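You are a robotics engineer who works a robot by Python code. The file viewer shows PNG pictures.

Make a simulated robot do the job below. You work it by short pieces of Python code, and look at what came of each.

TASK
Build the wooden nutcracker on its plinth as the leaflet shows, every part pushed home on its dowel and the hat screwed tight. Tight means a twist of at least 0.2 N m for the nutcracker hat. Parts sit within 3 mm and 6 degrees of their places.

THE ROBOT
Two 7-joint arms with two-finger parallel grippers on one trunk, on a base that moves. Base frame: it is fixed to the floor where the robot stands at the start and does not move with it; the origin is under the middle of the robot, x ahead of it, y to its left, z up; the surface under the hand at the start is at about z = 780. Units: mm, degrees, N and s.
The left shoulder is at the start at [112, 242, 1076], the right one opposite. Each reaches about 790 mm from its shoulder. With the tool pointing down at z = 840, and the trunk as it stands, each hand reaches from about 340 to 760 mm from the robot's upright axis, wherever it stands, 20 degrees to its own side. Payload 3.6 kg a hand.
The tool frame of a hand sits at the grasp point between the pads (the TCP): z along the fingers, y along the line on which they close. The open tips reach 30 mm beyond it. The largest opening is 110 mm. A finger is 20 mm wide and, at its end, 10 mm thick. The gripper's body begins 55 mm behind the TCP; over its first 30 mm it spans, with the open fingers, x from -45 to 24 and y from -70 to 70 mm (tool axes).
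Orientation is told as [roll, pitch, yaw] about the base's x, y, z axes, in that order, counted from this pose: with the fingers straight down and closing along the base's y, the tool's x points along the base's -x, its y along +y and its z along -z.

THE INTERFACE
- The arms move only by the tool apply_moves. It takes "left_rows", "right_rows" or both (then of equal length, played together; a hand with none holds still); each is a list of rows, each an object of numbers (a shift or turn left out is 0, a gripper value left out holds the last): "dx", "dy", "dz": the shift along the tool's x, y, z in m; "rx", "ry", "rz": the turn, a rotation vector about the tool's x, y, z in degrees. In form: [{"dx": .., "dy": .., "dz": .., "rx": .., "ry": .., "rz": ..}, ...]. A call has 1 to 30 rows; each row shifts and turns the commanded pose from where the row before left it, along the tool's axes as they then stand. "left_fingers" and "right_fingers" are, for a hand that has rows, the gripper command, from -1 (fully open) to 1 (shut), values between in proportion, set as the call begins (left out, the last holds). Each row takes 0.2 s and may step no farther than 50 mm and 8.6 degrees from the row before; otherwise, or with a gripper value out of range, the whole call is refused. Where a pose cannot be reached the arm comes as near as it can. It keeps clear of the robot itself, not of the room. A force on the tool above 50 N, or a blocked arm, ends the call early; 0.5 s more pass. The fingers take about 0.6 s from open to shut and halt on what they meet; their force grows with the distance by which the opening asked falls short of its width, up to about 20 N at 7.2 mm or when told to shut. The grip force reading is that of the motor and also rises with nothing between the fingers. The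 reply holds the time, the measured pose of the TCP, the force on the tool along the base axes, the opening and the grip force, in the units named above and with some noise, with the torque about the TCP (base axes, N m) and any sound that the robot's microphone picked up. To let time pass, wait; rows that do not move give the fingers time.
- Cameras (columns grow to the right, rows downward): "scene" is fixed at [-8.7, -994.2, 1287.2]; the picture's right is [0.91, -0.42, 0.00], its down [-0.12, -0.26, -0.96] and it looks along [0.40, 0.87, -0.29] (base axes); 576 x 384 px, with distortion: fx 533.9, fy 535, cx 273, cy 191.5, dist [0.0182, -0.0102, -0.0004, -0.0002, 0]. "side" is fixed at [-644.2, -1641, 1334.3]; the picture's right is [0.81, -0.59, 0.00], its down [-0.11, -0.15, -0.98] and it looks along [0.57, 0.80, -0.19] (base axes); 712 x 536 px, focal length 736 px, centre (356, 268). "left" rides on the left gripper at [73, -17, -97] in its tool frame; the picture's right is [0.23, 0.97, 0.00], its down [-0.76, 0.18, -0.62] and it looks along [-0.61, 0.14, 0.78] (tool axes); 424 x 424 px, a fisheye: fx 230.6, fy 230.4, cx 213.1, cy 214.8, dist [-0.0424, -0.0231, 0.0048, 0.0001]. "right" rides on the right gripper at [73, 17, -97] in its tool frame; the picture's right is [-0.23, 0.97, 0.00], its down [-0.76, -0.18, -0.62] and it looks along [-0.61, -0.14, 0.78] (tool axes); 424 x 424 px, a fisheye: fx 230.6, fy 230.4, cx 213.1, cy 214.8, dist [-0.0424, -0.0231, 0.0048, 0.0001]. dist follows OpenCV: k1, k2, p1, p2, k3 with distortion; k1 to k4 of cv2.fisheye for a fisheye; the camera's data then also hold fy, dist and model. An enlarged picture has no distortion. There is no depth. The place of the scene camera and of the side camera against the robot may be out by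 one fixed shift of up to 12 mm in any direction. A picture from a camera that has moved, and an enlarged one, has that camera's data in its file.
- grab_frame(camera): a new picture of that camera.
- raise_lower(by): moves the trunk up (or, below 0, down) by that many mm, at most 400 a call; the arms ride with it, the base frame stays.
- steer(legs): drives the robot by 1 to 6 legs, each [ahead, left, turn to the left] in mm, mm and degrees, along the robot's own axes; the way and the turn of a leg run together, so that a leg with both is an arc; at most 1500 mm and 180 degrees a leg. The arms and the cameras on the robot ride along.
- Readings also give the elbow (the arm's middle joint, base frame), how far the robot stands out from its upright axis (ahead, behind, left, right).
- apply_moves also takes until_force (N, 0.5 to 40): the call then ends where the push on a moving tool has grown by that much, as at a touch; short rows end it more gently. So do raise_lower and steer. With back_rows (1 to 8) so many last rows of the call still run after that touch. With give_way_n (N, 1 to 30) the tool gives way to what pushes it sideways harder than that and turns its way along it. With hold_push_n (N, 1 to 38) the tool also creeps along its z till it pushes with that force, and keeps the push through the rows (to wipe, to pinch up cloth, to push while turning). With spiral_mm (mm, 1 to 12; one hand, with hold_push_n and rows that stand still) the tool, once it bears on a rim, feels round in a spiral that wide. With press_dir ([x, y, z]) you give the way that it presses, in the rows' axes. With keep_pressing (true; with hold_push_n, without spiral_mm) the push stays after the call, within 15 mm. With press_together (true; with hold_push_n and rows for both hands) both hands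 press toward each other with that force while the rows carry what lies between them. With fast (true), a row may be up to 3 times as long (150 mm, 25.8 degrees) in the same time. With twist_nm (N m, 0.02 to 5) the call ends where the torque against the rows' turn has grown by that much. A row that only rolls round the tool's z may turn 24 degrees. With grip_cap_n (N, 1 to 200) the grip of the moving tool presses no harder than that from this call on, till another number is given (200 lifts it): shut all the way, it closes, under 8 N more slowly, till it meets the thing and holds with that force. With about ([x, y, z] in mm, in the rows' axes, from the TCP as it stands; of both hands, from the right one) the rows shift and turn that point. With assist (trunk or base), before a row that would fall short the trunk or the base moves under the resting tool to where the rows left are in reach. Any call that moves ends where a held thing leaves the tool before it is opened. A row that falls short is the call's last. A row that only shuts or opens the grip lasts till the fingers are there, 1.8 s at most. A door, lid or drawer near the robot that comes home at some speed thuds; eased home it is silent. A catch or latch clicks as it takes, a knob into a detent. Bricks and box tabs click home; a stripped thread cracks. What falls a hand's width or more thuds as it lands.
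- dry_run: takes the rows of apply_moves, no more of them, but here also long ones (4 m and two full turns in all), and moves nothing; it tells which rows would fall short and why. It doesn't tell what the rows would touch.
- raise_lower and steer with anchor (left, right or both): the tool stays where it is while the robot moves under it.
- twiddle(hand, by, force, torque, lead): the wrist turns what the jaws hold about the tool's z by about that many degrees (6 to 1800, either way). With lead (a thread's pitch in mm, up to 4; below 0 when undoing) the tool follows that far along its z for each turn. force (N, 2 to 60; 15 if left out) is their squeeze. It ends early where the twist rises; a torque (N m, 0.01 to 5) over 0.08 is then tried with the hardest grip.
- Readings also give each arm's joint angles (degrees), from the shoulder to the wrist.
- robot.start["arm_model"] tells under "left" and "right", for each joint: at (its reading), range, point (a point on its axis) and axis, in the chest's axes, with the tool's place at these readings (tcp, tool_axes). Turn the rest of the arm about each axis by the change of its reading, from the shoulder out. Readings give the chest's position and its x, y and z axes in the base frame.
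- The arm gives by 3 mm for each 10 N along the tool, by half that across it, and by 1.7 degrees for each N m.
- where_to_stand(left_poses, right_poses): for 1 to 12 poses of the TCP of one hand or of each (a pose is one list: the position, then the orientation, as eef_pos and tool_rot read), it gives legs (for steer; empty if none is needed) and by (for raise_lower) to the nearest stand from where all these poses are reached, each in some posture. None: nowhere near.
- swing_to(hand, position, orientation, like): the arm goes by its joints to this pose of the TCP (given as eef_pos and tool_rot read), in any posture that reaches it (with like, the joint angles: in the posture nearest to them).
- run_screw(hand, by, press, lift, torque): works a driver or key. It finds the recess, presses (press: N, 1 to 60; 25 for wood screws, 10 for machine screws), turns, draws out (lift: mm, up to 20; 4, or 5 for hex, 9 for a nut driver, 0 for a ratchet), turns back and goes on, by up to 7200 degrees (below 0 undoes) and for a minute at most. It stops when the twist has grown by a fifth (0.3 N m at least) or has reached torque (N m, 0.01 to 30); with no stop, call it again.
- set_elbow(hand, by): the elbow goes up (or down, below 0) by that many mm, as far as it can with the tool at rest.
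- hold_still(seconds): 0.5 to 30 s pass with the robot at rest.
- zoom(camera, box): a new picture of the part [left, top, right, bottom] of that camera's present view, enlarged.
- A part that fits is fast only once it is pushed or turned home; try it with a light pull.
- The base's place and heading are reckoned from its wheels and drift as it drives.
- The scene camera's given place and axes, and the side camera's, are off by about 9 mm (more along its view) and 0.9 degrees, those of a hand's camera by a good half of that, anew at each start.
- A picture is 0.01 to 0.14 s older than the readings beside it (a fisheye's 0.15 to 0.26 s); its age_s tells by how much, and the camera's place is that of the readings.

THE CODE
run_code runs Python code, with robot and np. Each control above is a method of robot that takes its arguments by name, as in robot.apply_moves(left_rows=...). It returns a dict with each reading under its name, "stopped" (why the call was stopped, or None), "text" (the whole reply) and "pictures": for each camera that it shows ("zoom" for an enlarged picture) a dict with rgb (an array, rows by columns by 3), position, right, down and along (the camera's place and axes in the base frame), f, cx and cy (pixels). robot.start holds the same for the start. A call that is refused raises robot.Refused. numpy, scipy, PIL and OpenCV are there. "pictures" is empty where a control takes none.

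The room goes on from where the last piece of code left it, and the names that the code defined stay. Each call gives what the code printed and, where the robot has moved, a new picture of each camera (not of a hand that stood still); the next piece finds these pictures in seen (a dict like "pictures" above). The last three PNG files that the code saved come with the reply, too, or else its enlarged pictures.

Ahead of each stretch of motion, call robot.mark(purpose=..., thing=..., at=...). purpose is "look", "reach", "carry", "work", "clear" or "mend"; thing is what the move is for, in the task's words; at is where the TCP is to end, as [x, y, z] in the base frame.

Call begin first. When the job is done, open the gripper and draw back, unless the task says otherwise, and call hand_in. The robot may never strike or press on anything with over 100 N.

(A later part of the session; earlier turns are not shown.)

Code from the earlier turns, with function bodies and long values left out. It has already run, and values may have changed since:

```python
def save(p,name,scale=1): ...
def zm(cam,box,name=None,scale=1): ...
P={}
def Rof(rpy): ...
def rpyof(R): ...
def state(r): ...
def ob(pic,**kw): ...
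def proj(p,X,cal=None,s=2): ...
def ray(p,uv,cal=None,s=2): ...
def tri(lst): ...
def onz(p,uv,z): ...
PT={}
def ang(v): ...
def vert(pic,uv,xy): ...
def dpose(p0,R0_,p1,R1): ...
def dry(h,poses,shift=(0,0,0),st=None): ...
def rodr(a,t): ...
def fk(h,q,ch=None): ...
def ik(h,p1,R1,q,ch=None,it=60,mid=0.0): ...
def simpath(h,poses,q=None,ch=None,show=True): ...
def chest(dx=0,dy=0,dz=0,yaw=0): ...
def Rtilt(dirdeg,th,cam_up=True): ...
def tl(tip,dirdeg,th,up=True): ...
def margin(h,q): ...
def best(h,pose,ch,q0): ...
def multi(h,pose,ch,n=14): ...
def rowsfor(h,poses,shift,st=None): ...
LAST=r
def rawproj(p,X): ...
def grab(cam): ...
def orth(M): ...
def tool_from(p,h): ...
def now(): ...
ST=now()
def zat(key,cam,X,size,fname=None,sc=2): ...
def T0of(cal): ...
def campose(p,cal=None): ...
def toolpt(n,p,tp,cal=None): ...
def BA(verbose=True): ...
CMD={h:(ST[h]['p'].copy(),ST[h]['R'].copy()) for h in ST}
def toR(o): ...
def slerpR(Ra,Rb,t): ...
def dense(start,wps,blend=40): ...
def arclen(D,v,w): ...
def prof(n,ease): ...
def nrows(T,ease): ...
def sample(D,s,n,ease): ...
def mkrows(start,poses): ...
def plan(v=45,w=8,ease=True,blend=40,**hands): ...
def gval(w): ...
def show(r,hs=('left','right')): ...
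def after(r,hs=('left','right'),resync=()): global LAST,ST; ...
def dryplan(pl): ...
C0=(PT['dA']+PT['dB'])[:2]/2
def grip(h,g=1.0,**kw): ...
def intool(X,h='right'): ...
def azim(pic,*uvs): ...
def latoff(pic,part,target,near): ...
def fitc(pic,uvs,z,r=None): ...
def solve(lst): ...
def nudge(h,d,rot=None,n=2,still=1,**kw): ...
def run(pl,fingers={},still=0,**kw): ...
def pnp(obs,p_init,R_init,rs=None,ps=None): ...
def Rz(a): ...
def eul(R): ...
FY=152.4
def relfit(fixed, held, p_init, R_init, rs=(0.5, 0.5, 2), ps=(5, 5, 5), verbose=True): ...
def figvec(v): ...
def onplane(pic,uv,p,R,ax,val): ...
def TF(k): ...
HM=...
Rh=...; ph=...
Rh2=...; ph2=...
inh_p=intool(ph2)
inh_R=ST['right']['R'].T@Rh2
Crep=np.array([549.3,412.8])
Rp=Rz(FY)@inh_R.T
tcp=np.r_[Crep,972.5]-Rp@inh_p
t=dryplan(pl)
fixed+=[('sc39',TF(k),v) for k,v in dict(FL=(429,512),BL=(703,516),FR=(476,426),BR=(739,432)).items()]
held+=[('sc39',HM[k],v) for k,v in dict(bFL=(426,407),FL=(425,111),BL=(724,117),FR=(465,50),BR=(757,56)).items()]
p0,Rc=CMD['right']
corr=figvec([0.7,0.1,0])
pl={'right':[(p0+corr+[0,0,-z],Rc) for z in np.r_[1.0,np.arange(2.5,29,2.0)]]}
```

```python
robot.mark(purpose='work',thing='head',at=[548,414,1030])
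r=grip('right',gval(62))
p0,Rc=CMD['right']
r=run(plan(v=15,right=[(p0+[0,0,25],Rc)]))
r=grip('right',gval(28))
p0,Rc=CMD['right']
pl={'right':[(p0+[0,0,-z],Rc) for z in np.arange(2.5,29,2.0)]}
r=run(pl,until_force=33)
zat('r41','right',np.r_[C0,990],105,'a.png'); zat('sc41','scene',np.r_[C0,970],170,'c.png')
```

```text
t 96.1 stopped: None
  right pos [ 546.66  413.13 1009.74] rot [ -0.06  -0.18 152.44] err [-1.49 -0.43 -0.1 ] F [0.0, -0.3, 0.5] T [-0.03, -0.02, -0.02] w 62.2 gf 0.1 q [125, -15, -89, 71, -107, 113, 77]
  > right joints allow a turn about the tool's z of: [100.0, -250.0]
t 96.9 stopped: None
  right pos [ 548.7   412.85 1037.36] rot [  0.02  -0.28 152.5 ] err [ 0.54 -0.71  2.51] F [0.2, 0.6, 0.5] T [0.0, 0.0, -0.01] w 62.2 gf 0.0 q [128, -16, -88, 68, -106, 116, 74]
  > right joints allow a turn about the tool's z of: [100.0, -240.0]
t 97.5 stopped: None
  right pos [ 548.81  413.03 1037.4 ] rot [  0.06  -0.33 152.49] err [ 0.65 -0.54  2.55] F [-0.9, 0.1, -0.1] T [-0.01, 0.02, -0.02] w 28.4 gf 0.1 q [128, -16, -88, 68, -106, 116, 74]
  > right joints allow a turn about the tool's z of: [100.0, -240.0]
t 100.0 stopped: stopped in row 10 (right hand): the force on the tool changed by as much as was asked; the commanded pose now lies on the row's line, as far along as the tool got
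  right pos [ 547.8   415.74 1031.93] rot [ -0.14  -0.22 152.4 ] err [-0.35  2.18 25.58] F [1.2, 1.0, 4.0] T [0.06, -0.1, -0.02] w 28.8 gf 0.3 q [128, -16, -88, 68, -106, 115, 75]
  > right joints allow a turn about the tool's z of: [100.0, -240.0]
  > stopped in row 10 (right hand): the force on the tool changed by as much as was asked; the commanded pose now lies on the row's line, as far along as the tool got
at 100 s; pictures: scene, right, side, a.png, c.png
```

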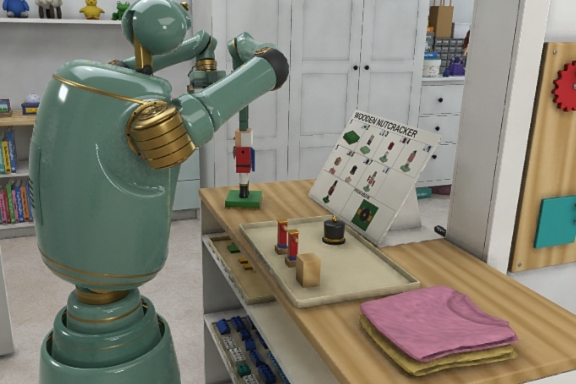

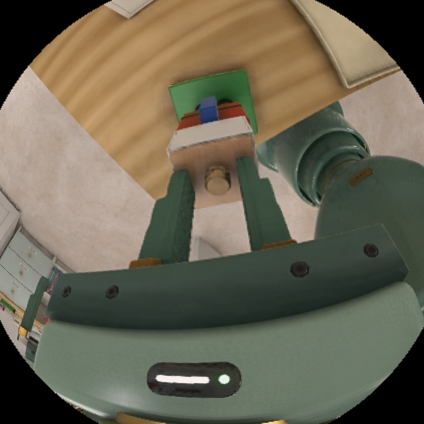

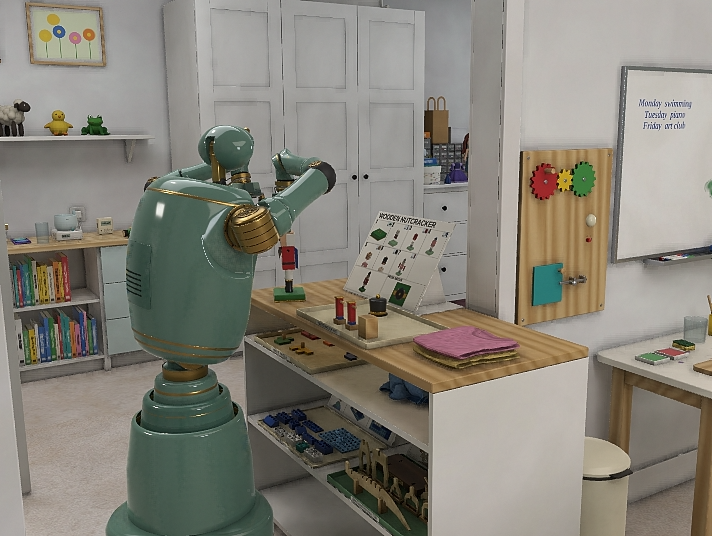

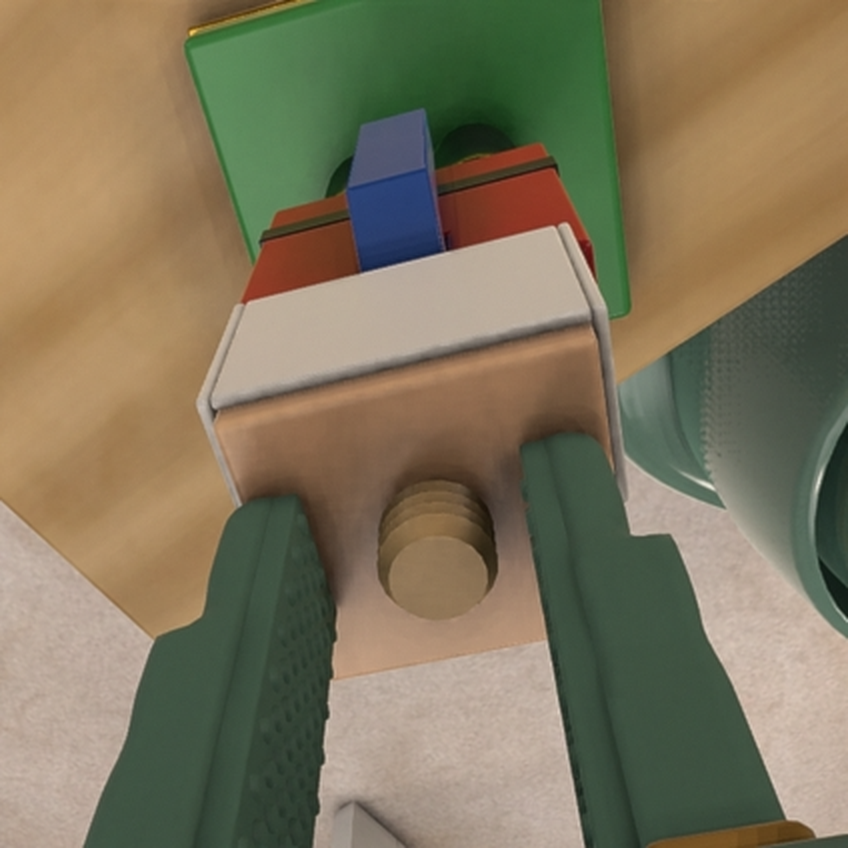

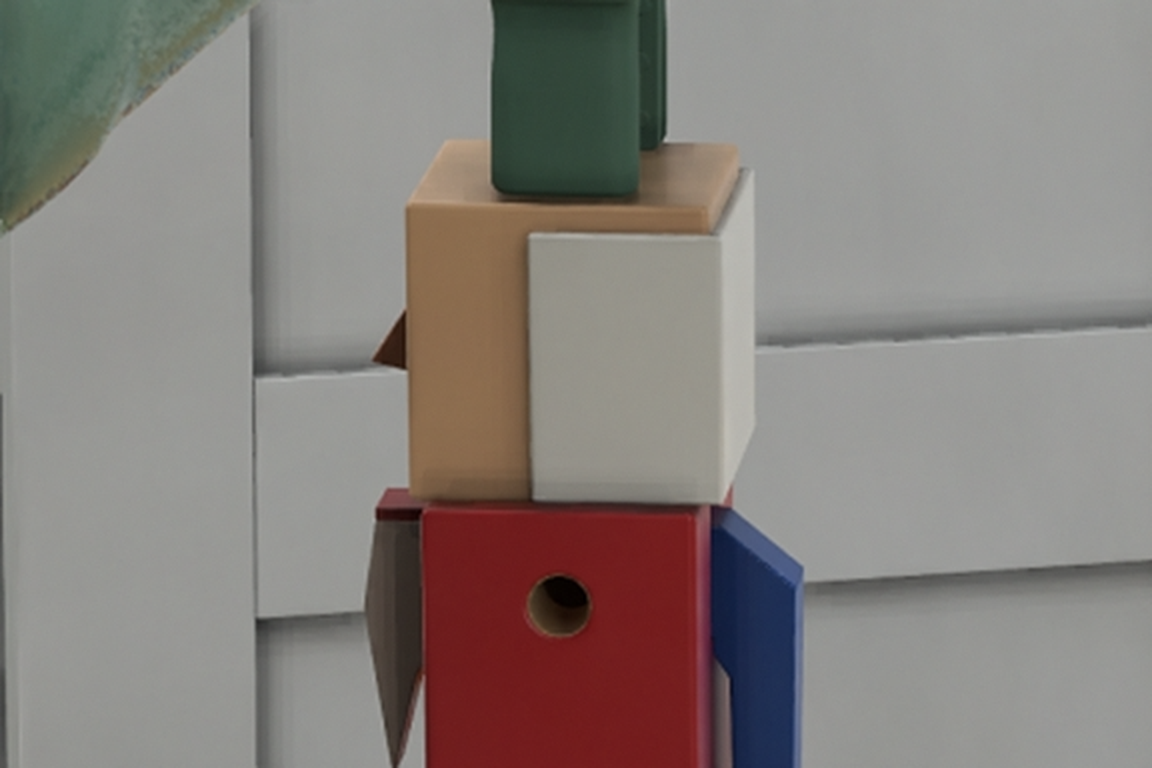

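```python
robot.mark(purpose='reach',thing='hat',at=[644,56,835])
p0,Rc=CMD['right']; HT=PT['hat'][:2]
pl=plan(right=[(p0+[0,0,35],Rof([0,0,152.4]),12),(np.r_[p0[:2]+[25,-110],1050],Rof([0,0,-165]),60),(np.r_[HT+[-10,40],950],Rof([0,0,-75]),40),(np.r_[HT,880],Rof([0,0,-45]))])
t=dryplan(pl); print(len(pl['right']),t)
if t.startswith('every'):
    r=run(pl,fingers={'right':gval(74)},still=1)
    zat('r42','right',np.r_[HT,815],100,'a.png'); zat('sc42','scene',np.r_[HT,830],190,'b.png'); zat('l42','left',np.r_[C0,960],120,'c.png')
    print(proj(P['r42'],PT['hat']))
```

```text
23 every row is in reach
t 105.7 stopped: None
  right pos [644.34  55.14 878.1 ] rot [  0.06   0.06 -45.36] err [-0.18 -0.45 -1.9 ] F [0.1, 0.0, 0.0] T [-0.03, -0.03, 0.02] w 73.7 gf 0.0 q [121, 42, -113, 104, -108, 90, -102]
  > right joints allow a turn about the tool's z of: [300.0, -70.0]
[423.14 585.43]
at 106 s; pictures: scene, right, side, a.png, b.png, c.png
```

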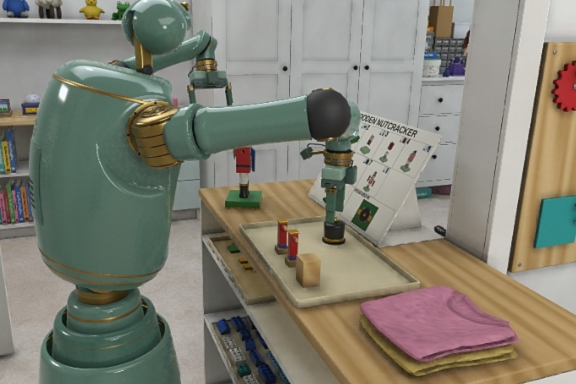

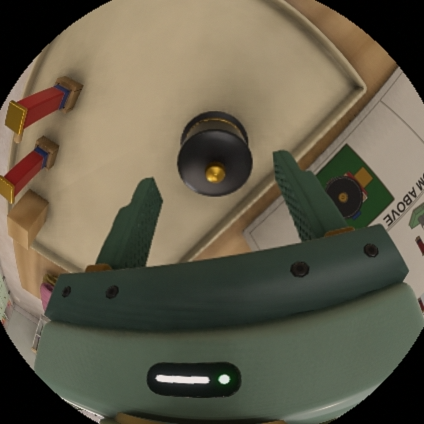

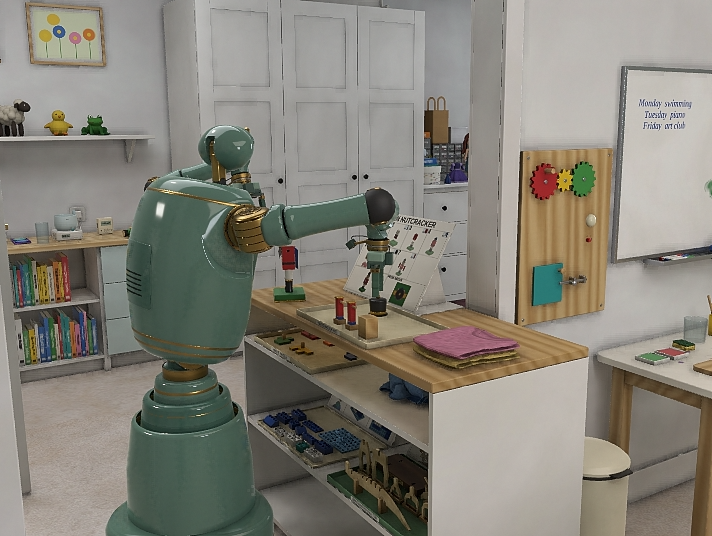

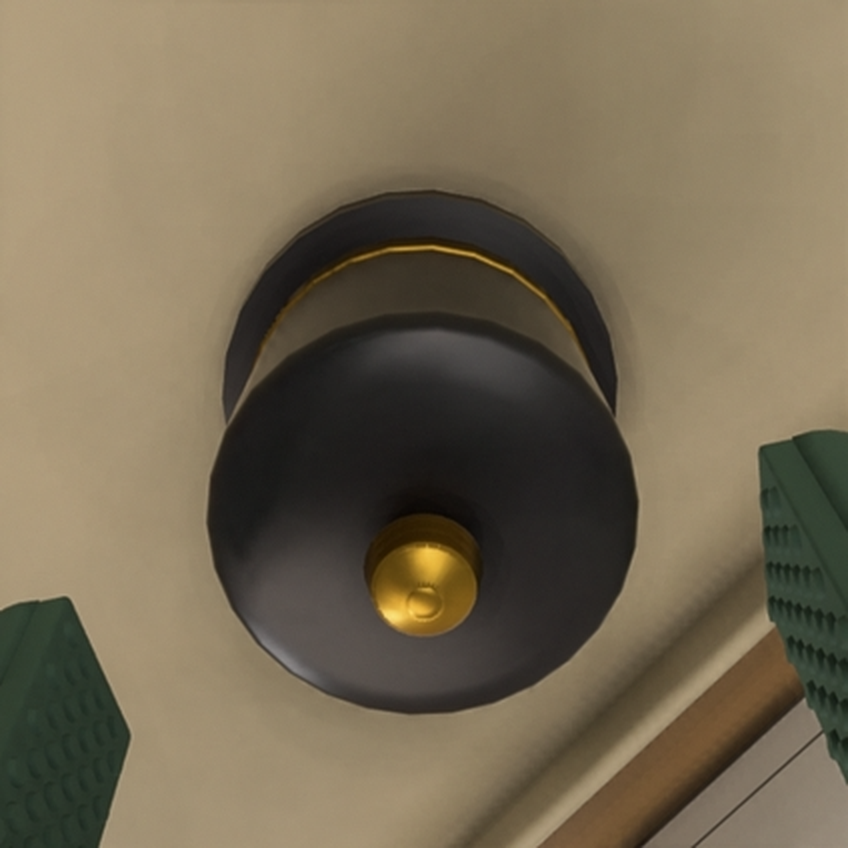

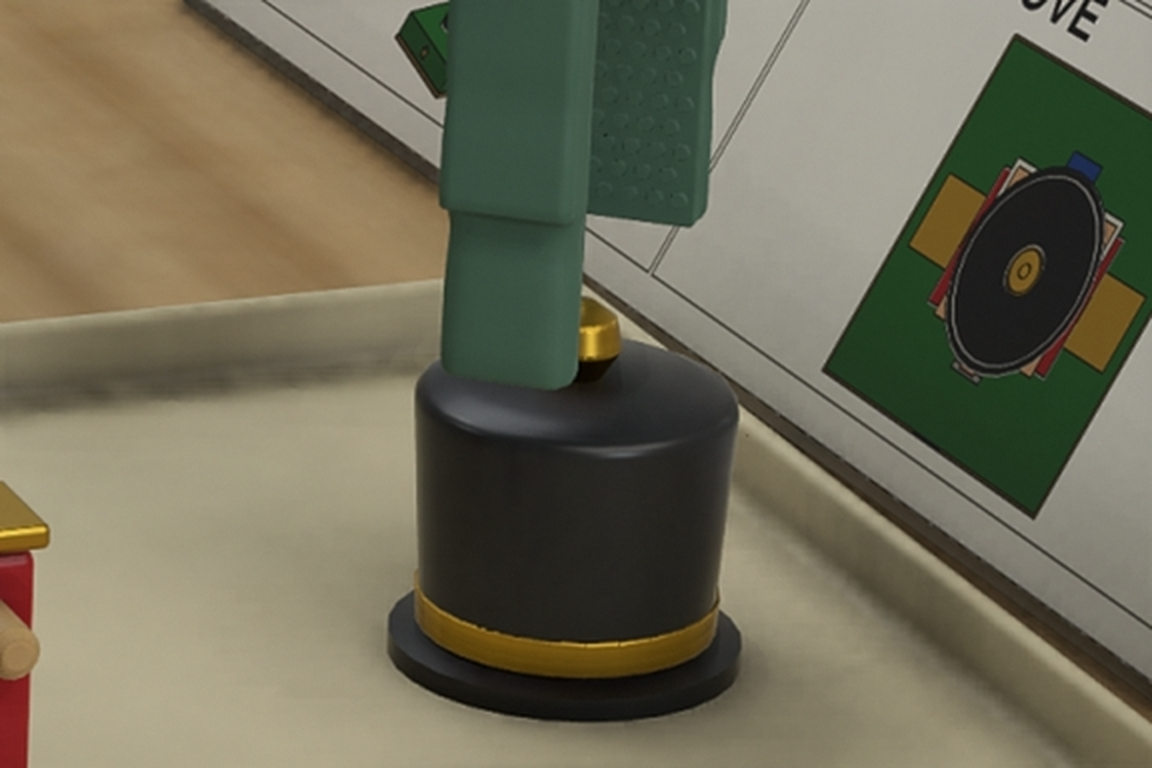

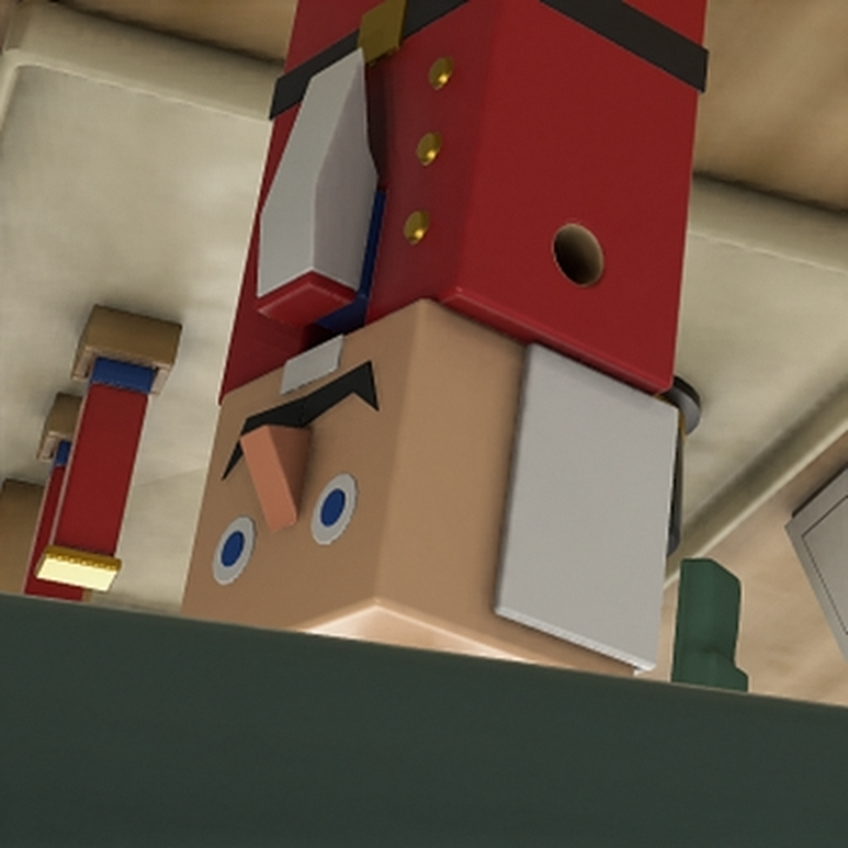

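```python
import inspect
print(CMD['right'][0], rpyof(CMD['right'][1]))
print({k:v for k,v in LAST.items() if k not in ('pictures','text')} if isinstance(LAST,dict) else type(LAST))
print(list(ST.keys()) if isinstance(ST,dict) else ST)
```

```text
[644.52  55.59 880.  ] [  0.   0. -45.]
{'stopped': None, 'time': 105.7, 'left_eef_pos': [530.7, 643.7, 1044.1], 'left_tool_rot': [-0.1, -19.6, -85.9], 'left_ft_force': [1.0, 0.3, -0.1], 'left_ft_torque': [0.0, 0.0, 0.01], 'left_grip_width': 110.4, 'left_finger_force': 0.0, 'left_joint angles': [170.7, 82.7, -133.2, 110.7, 162.8, -120.6, -13.4], 'left_elbow': [275.4, 805.9, 1123.7], 'right_eef_pos': [644.2, 54.6, 876.5], 'right_tool_rot': [0.1, 0.2, -45.5], 'right_ft_force': [0.1, 0.0, 0.0], 'right_ft_torque': [-0.03, -0.03, 0.02], 'right_grip_width': 73.7, 'right_finger_force': 0.0, 'right_joint angles': [120.6, 41.6, -113.0, 103.8, -107.5, 89.7, -102.4], 'right_elbow': [474.5, -167.9, 1136.6], "right joints allow a turn about the tool's z of": [300.0, -70.0], 'trunk travel left (down, up)': [-197.0, 567.0], 'robot x, y, heading': [119.4, 258.8, -0.1], 'stands out': [583.0, 312.0, 615.0, 502.0], 'chest position': [210.3, 260.9, 1083.2], 'chest axes': [[0.9666, -0.0013, -0.2562], [0.0014, 1.0, -0.0001], [0.2562, -0.0002, 0.9666]]}
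['left', 'right']
at 106 s; pictures: none, as the robot has not moved
```

```python
zat('r43','right',[644.5,55.6,825],130,'a.png')
zat('s43','scene',[549.3,413,920],330,'b.png')
zat('s44','scene',[600,30,830],330,'c.png')
for X in ([644.5,55.6,844.7],[644.5,55.6,828],[644.5,55.6,787]): print(proj(P['r43'],np.array(X)))
```

```text
[421.72 542.88]
[420.79 500.15]
[419.07 420.3 ]
at 106 s; pictures: a.png, b.png, c.png
```

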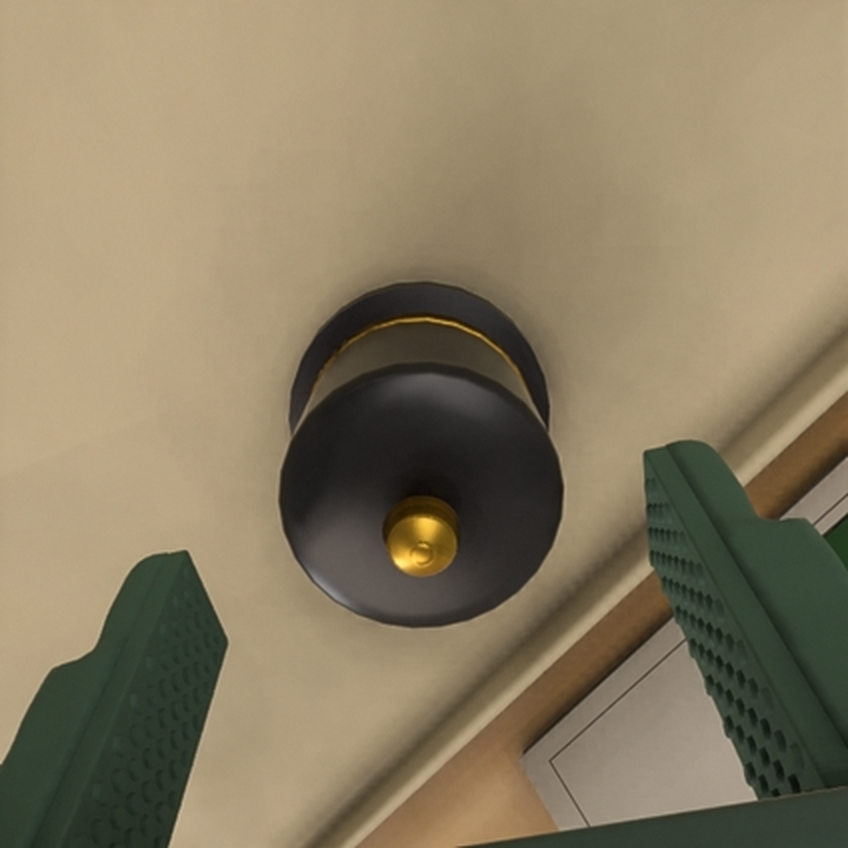

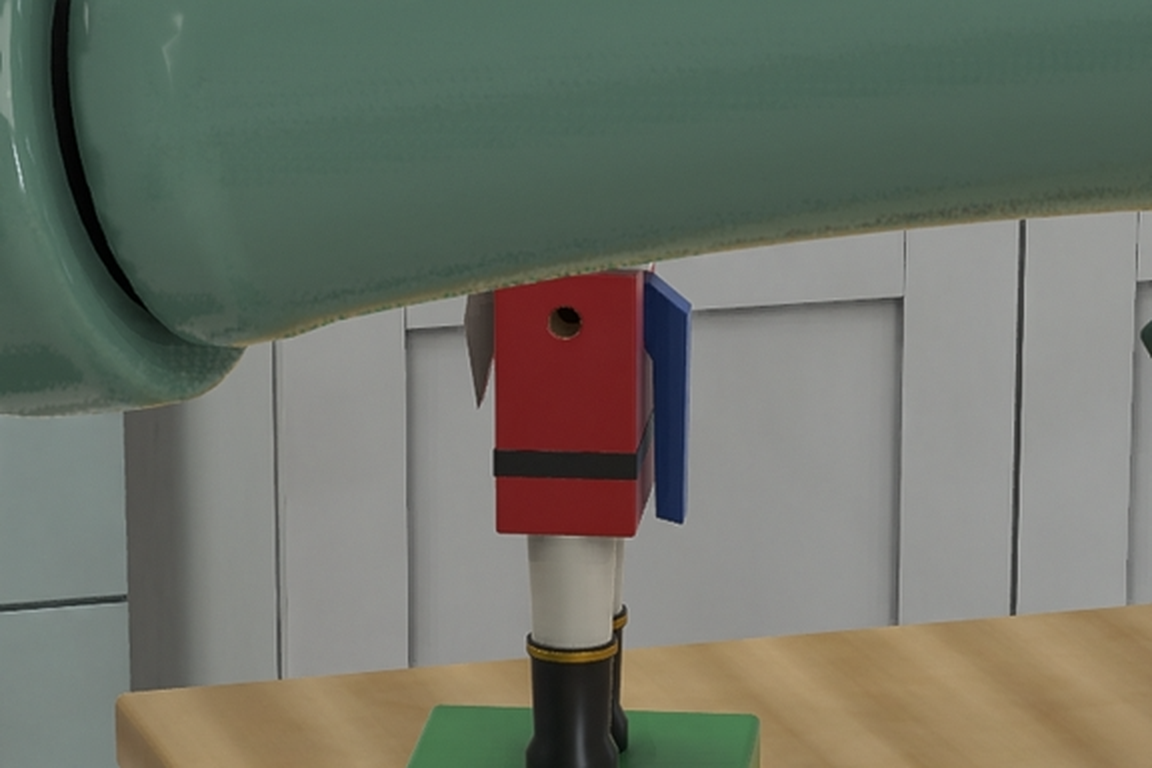

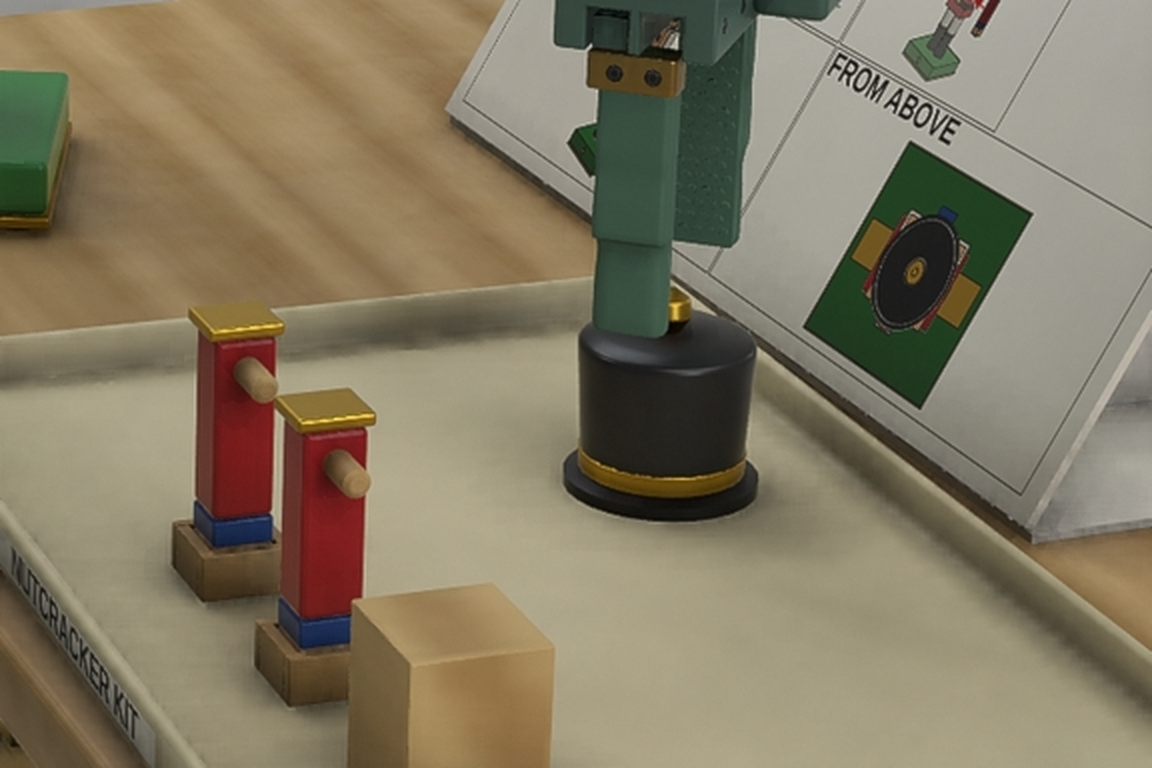

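```python
print(fitc('r43',[(280,497),(563,497),(421,364),(421,628),(320,402),(522,402),(320,592),(522,592)],826))
robot.mark(purpose='reach',thing='nutcracker hat',at=[644.5,55.6,833])
pl=plan(v=14,right=[([644.5,55.6,833],[0,0,-45])])
print(len(pl['right']))
r=run(pl,still=1)
zat('r44','right',[644.5,55.6,825],110,'a.png')
zat('s45','scene',[644.5,55.6,820],160,'b.png')
print(fitc('r43',[(280,497),(563,497),(421,364),(421,628)],826))
for X in ([644.5,55.6,844.7],[644.5,55.6,826]): print(proj(P['r44'],np.array(X)))
```

```text
[646.21  53.05  27.23]
6
t 107.2 stopped: None
  right pos [643.42  55.3  831.67] rot [  0.02   0.25 -45.4 ] err [-1.08 -0.3  -1.33] F [0.0, -0.2, 0.2] T [-0.02, 0.0, -0.02] w 73.7 gf 0.1 q [115, 41, -114, 103, -110, 85, -100]
  > right joints allow a turn about the tool's z of: [300.0, -70.0]
[646.17  53.17  27.03]
[420.22 525.92]
[418.16 449.89]
at 107 s; pictures: scene, right, side, a.png, b.png
```

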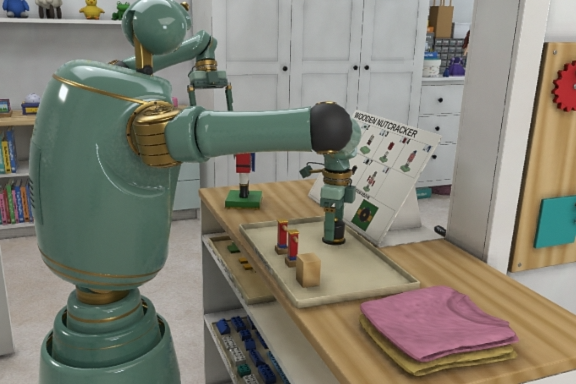

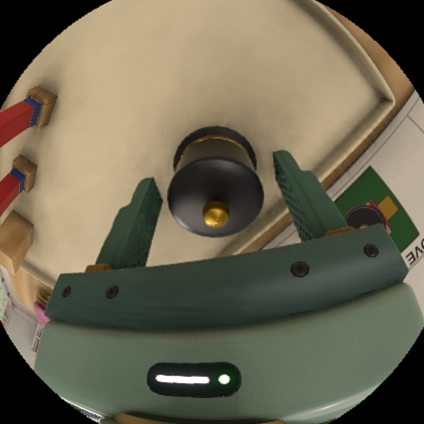

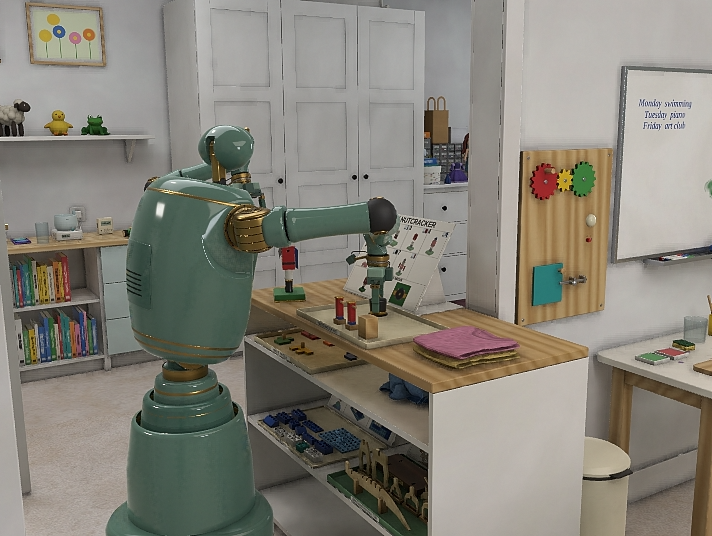

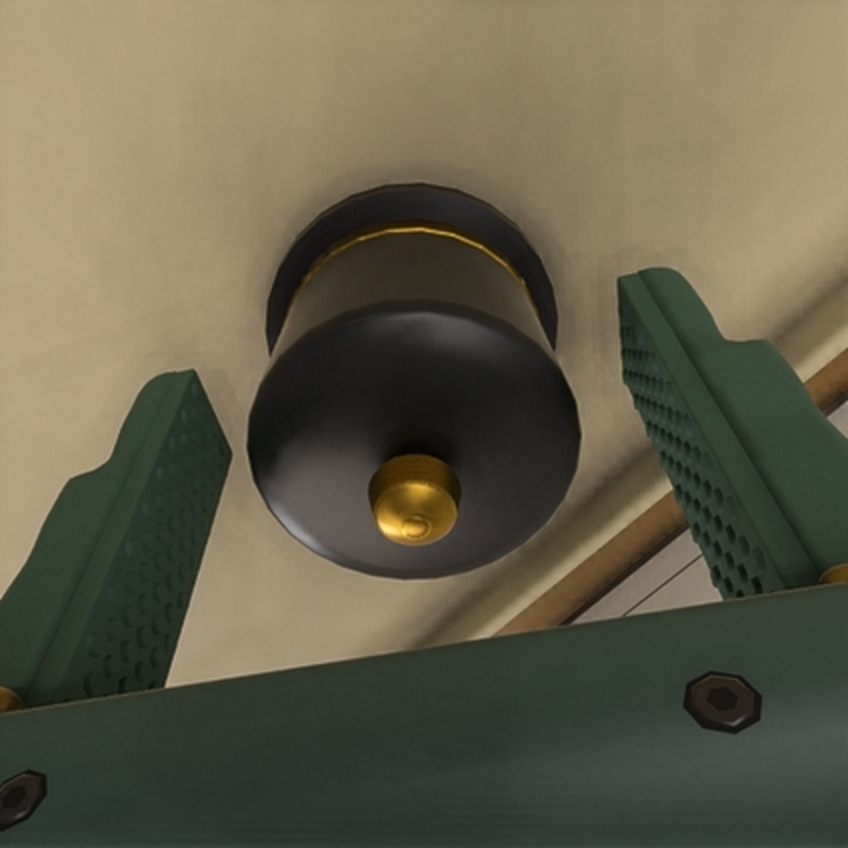

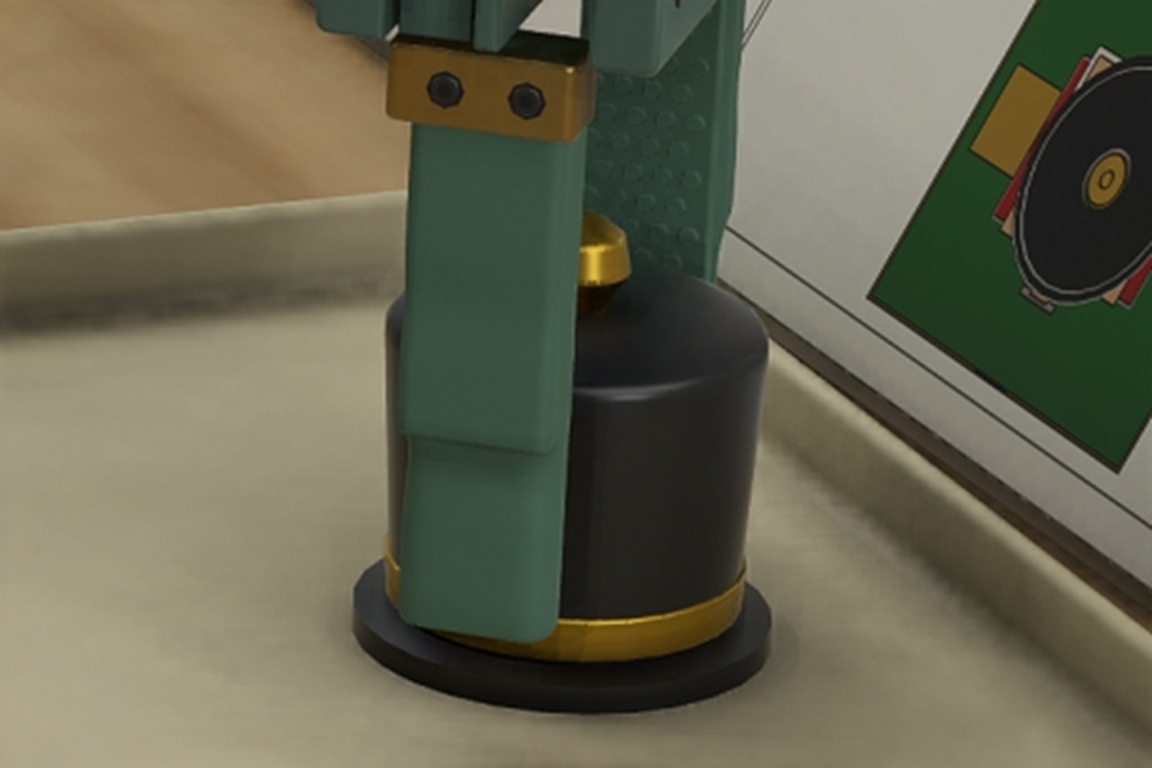

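```python
def toolcam(key):
    p=P[key]; o,Rc=campose(p); st=p['st'][p['cam']]
    return (o-st['p'])@st['R'], st['R'].T@Rc
for key,uvs,z in (('r44',[(247,445),(581,437),(418,299),(412,579)],826),('r43',[(280,497),(563,497),(421,364),(421,628)],826)):
    for zz in (824,826,828,830,832):
        c=fitc(key,uvs,zz); st=P[key]['st']['right']
        print(key,zz,c,(np.r_[c[:2],zz]-st['p'])@st['R'])
for key,uv in (('r44',(416,527)),('r43',(422,553))):
    for zz in (842,844.7,847):
        X=onz(key,uv,zz); st=P[key]['st']['right']; print(key,'knob',X,(X-st['p'])@st['R'])
for key,uvs in (('r44',[(418,183),(268,312),(557,322),(310,226),(520,232)]),('r43',[(421,281),(290,412),(550,412)])):
    for zz in (787.4,):
        c=fitc(key,uvs,zz); st=P[key]['st']['right']; print(key,'brim',c,(np.r_[c[:2],zz]-st['p'])@st['R'], fitc(key,uvs,zz,28.85))
```

```text
r44 824 [645.45  52.81  27.  ] [-3.23 -0.31  7.65]
r44 826 [644.7   53.98  26.48] [-1.86 -0.02  5.66]
r44 828 [643.95  55.15  25.96] [-0.49  0.27  3.67]
r44 830 [643.19  56.33  25.44] [0.89 0.56 1.67]
r44 832 [642.44  57.5   24.92] [ 2.26  0.85 -0.32]
r43 824 [646.7   52.35  27.4 ] [-3.7  -0.33 54.1 ]
r43 826 [646.17  53.17  27.03] [-2.75 -0.13 52.1 ]
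r43 828 [645.64  53.99  26.66] [-1.79  0.07 50.1 ]
r43 830 [645.11  54.81  26.3 ] [-0.83  0.27 48.1 ]
r43 832 [644.58  55.63  25.93] [ 0.12  0.47 46.1 ]
r44 knob [645.33  53.23 842.  ] [ -2.77  -0.09 -10.34]
r44 knob [644.1   55.13 844.7 ] [ -0.54   0.37 -13.03]
r44 knob [643.06  56.75 847.  ] [  1.36   0.77 -15.33]
r43 knob [646.38  52.72 842.  ] [-3.2  -0.29 36.1 ]
r43 knob [645.57  53.96 844.7 ] [-1.74  0.02 33.4 ]
r43 knob [644.88  55.03 847.  ] [-0.5   0.28 31.1 ]
r44 brim [643.36  56.27  28.08] [ 0.54  0.62 44.27] (array([643.85,  55.4 ]), array([ 0.58, -0.61, -0.49, -0.18, -0.35]))
r43 brim [644.79  55.53  29.16] [-0.14  0.49 90.7 ] (array([644.61,  55.82]), array([-0.04,  0.29,  0.29]))
at 107 s; pictures: none, as the robot has not moved
```

```python
r=grip('right',1.0)
zat('r45','right',[644.0,55.4,825],110,'a.png')
pl=plan(v=45,blend=40,right=[([644,57,900],[0,0,-43]),([600,230,1075],[0,0,-5]),([549.3,413,1092],[0,0,25],15),([549.3,413,1070],[0,0,25])])
print(len(pl['right'])); print(dryplan(pl))
for p,R in pl['right']: print(p,rpyof(R))
```

```text
t 108.2 stopped: None
  right pos [643.59  55.8  831.99] rot [ -0.07   0.1  -45.4 ] err [-0.91  0.2  -1.01] F [0.0, 0.0, 0.1] T [-0.02, -0.04, 0.05] w 51.6 gf 19.7 q [115, 41, -114, 103, -110, 85, -100]
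  > right joints allow a turn about the tool's z of: [300.0, -70.0]
14
every row is in reach
[644.37  55.95 849.97] [  0.     0.   -44.49]
[643.65  58.53 883.72] [  0.     0.   -43.12]
[638.66  77.98 920.65] [  0.     0.   -38.41]
[631.27 107.06 950.64] [  0.   0. -32.]
[623.8  136.43 980.35] [  0.     0.   -25.55]
[ 616.33  165.79 1010.05] [  0.    0.  -19.1]
[ 608.86  195.16 1039.76] [  0.     0.   -12.65]
[ 600.57  227.18 1066.05] [ 0.    0.   -5.99]
[ 589.99  266.11 1078.31] [0.   0.   0.92]
[ 578.71  306.83 1082.14] [0.  0.  7.6]
[ 567.43  347.56 1085.92] [ 0.    0.   14.27]
[ 556.15  388.29 1089.7 ] [ 0.    0.   20.95]
[ 549.4   412.65 1084.12] [ 0.    0.   24.94]
[ 549.3  413.  1070. ] [ 0.  0. 25.]
at 108 s; pictures: scene, right, side, a.png
```

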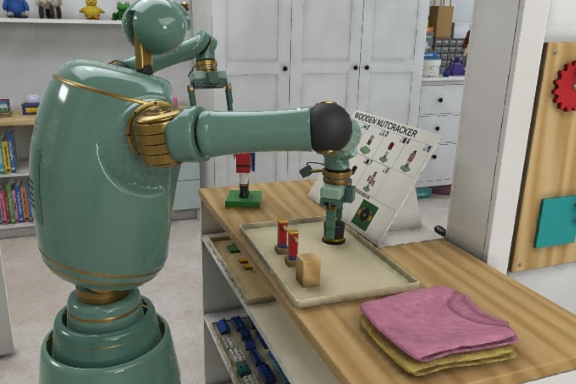

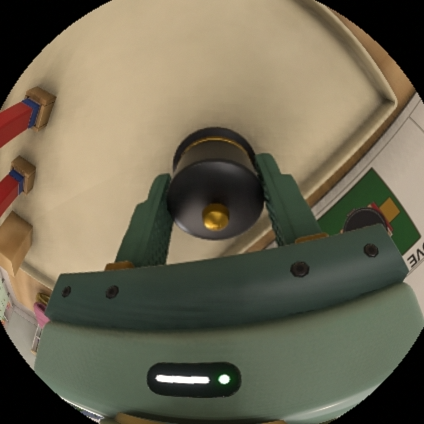

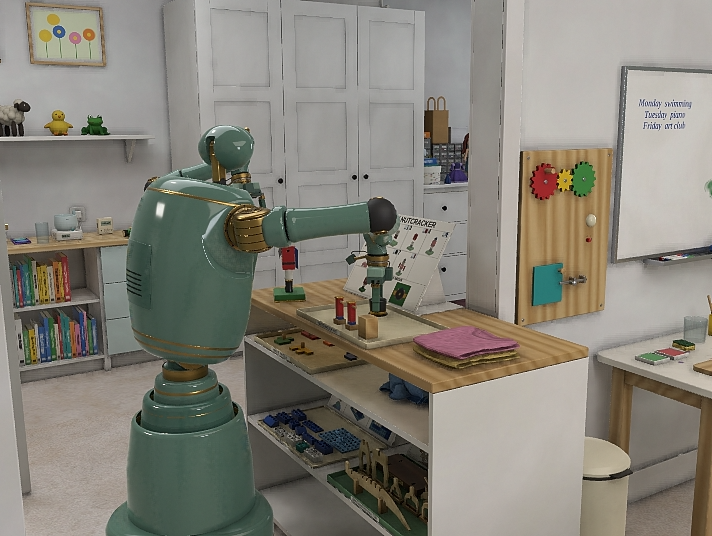

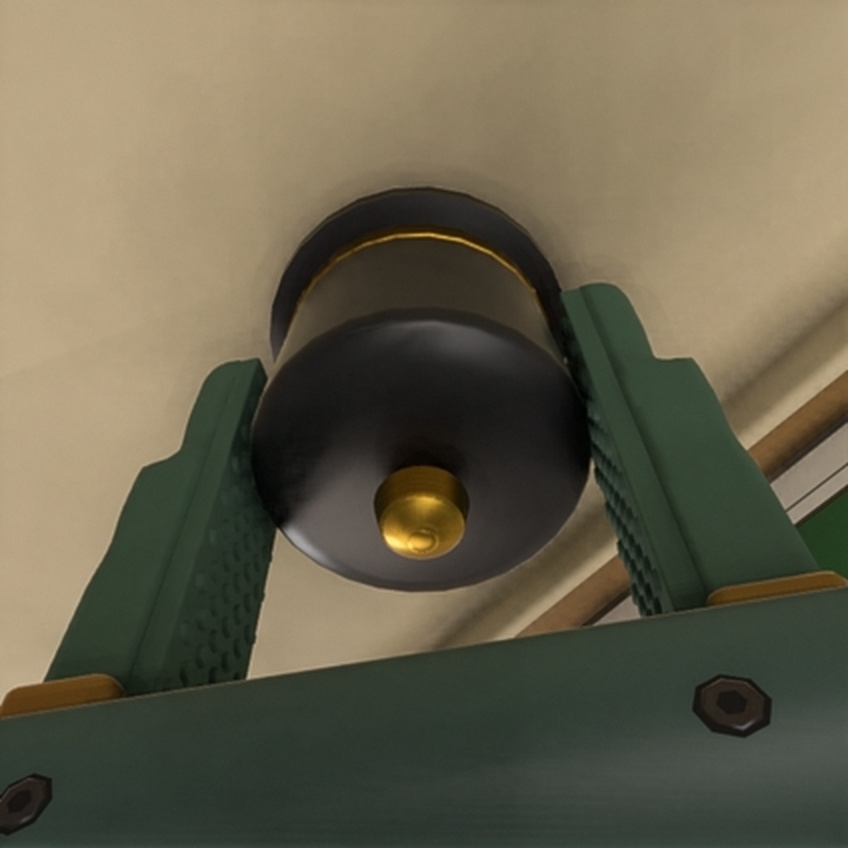

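```python
robot.mark(purpose='carry',thing='nutcracker hat',at=[549.3,413,1070])
L=pl['right'][:-1]+[(np.array([549.3,413,1076.]),Rof([0,0,25])),(np.array([549.3,413,1072.]),Rof([0,0,25])),(np.array([549.3,413,1070.]),Rof([0,0,25]))]
r=run({'right':L},still=1)
zat('r46','right',[549.3,413,1010],130,'a.png')
zat('s46','scene',[549.3,413,1015],150,'b.png')
zat('d46','side',[549.3,413,1015],150,'c.png')
```

```text
t 111.8 stopped: None
  right pos [ 550.17  415.42 1068.15] rot [ 0.17  0.   24.63] err [ 0.87  2.42 -1.85] F [0.5, 0.3, -0.8] T [0.0, -0.02, 0.0] w 51.6 gf 20.1 q [138, -17, -96, 64, -90, 111, -161]
  > right joints allow a turn about the tool's z of: [330.0, -10.0]
at 112 s; pictures: scene, right, side, a.png, b.png, c.png
```

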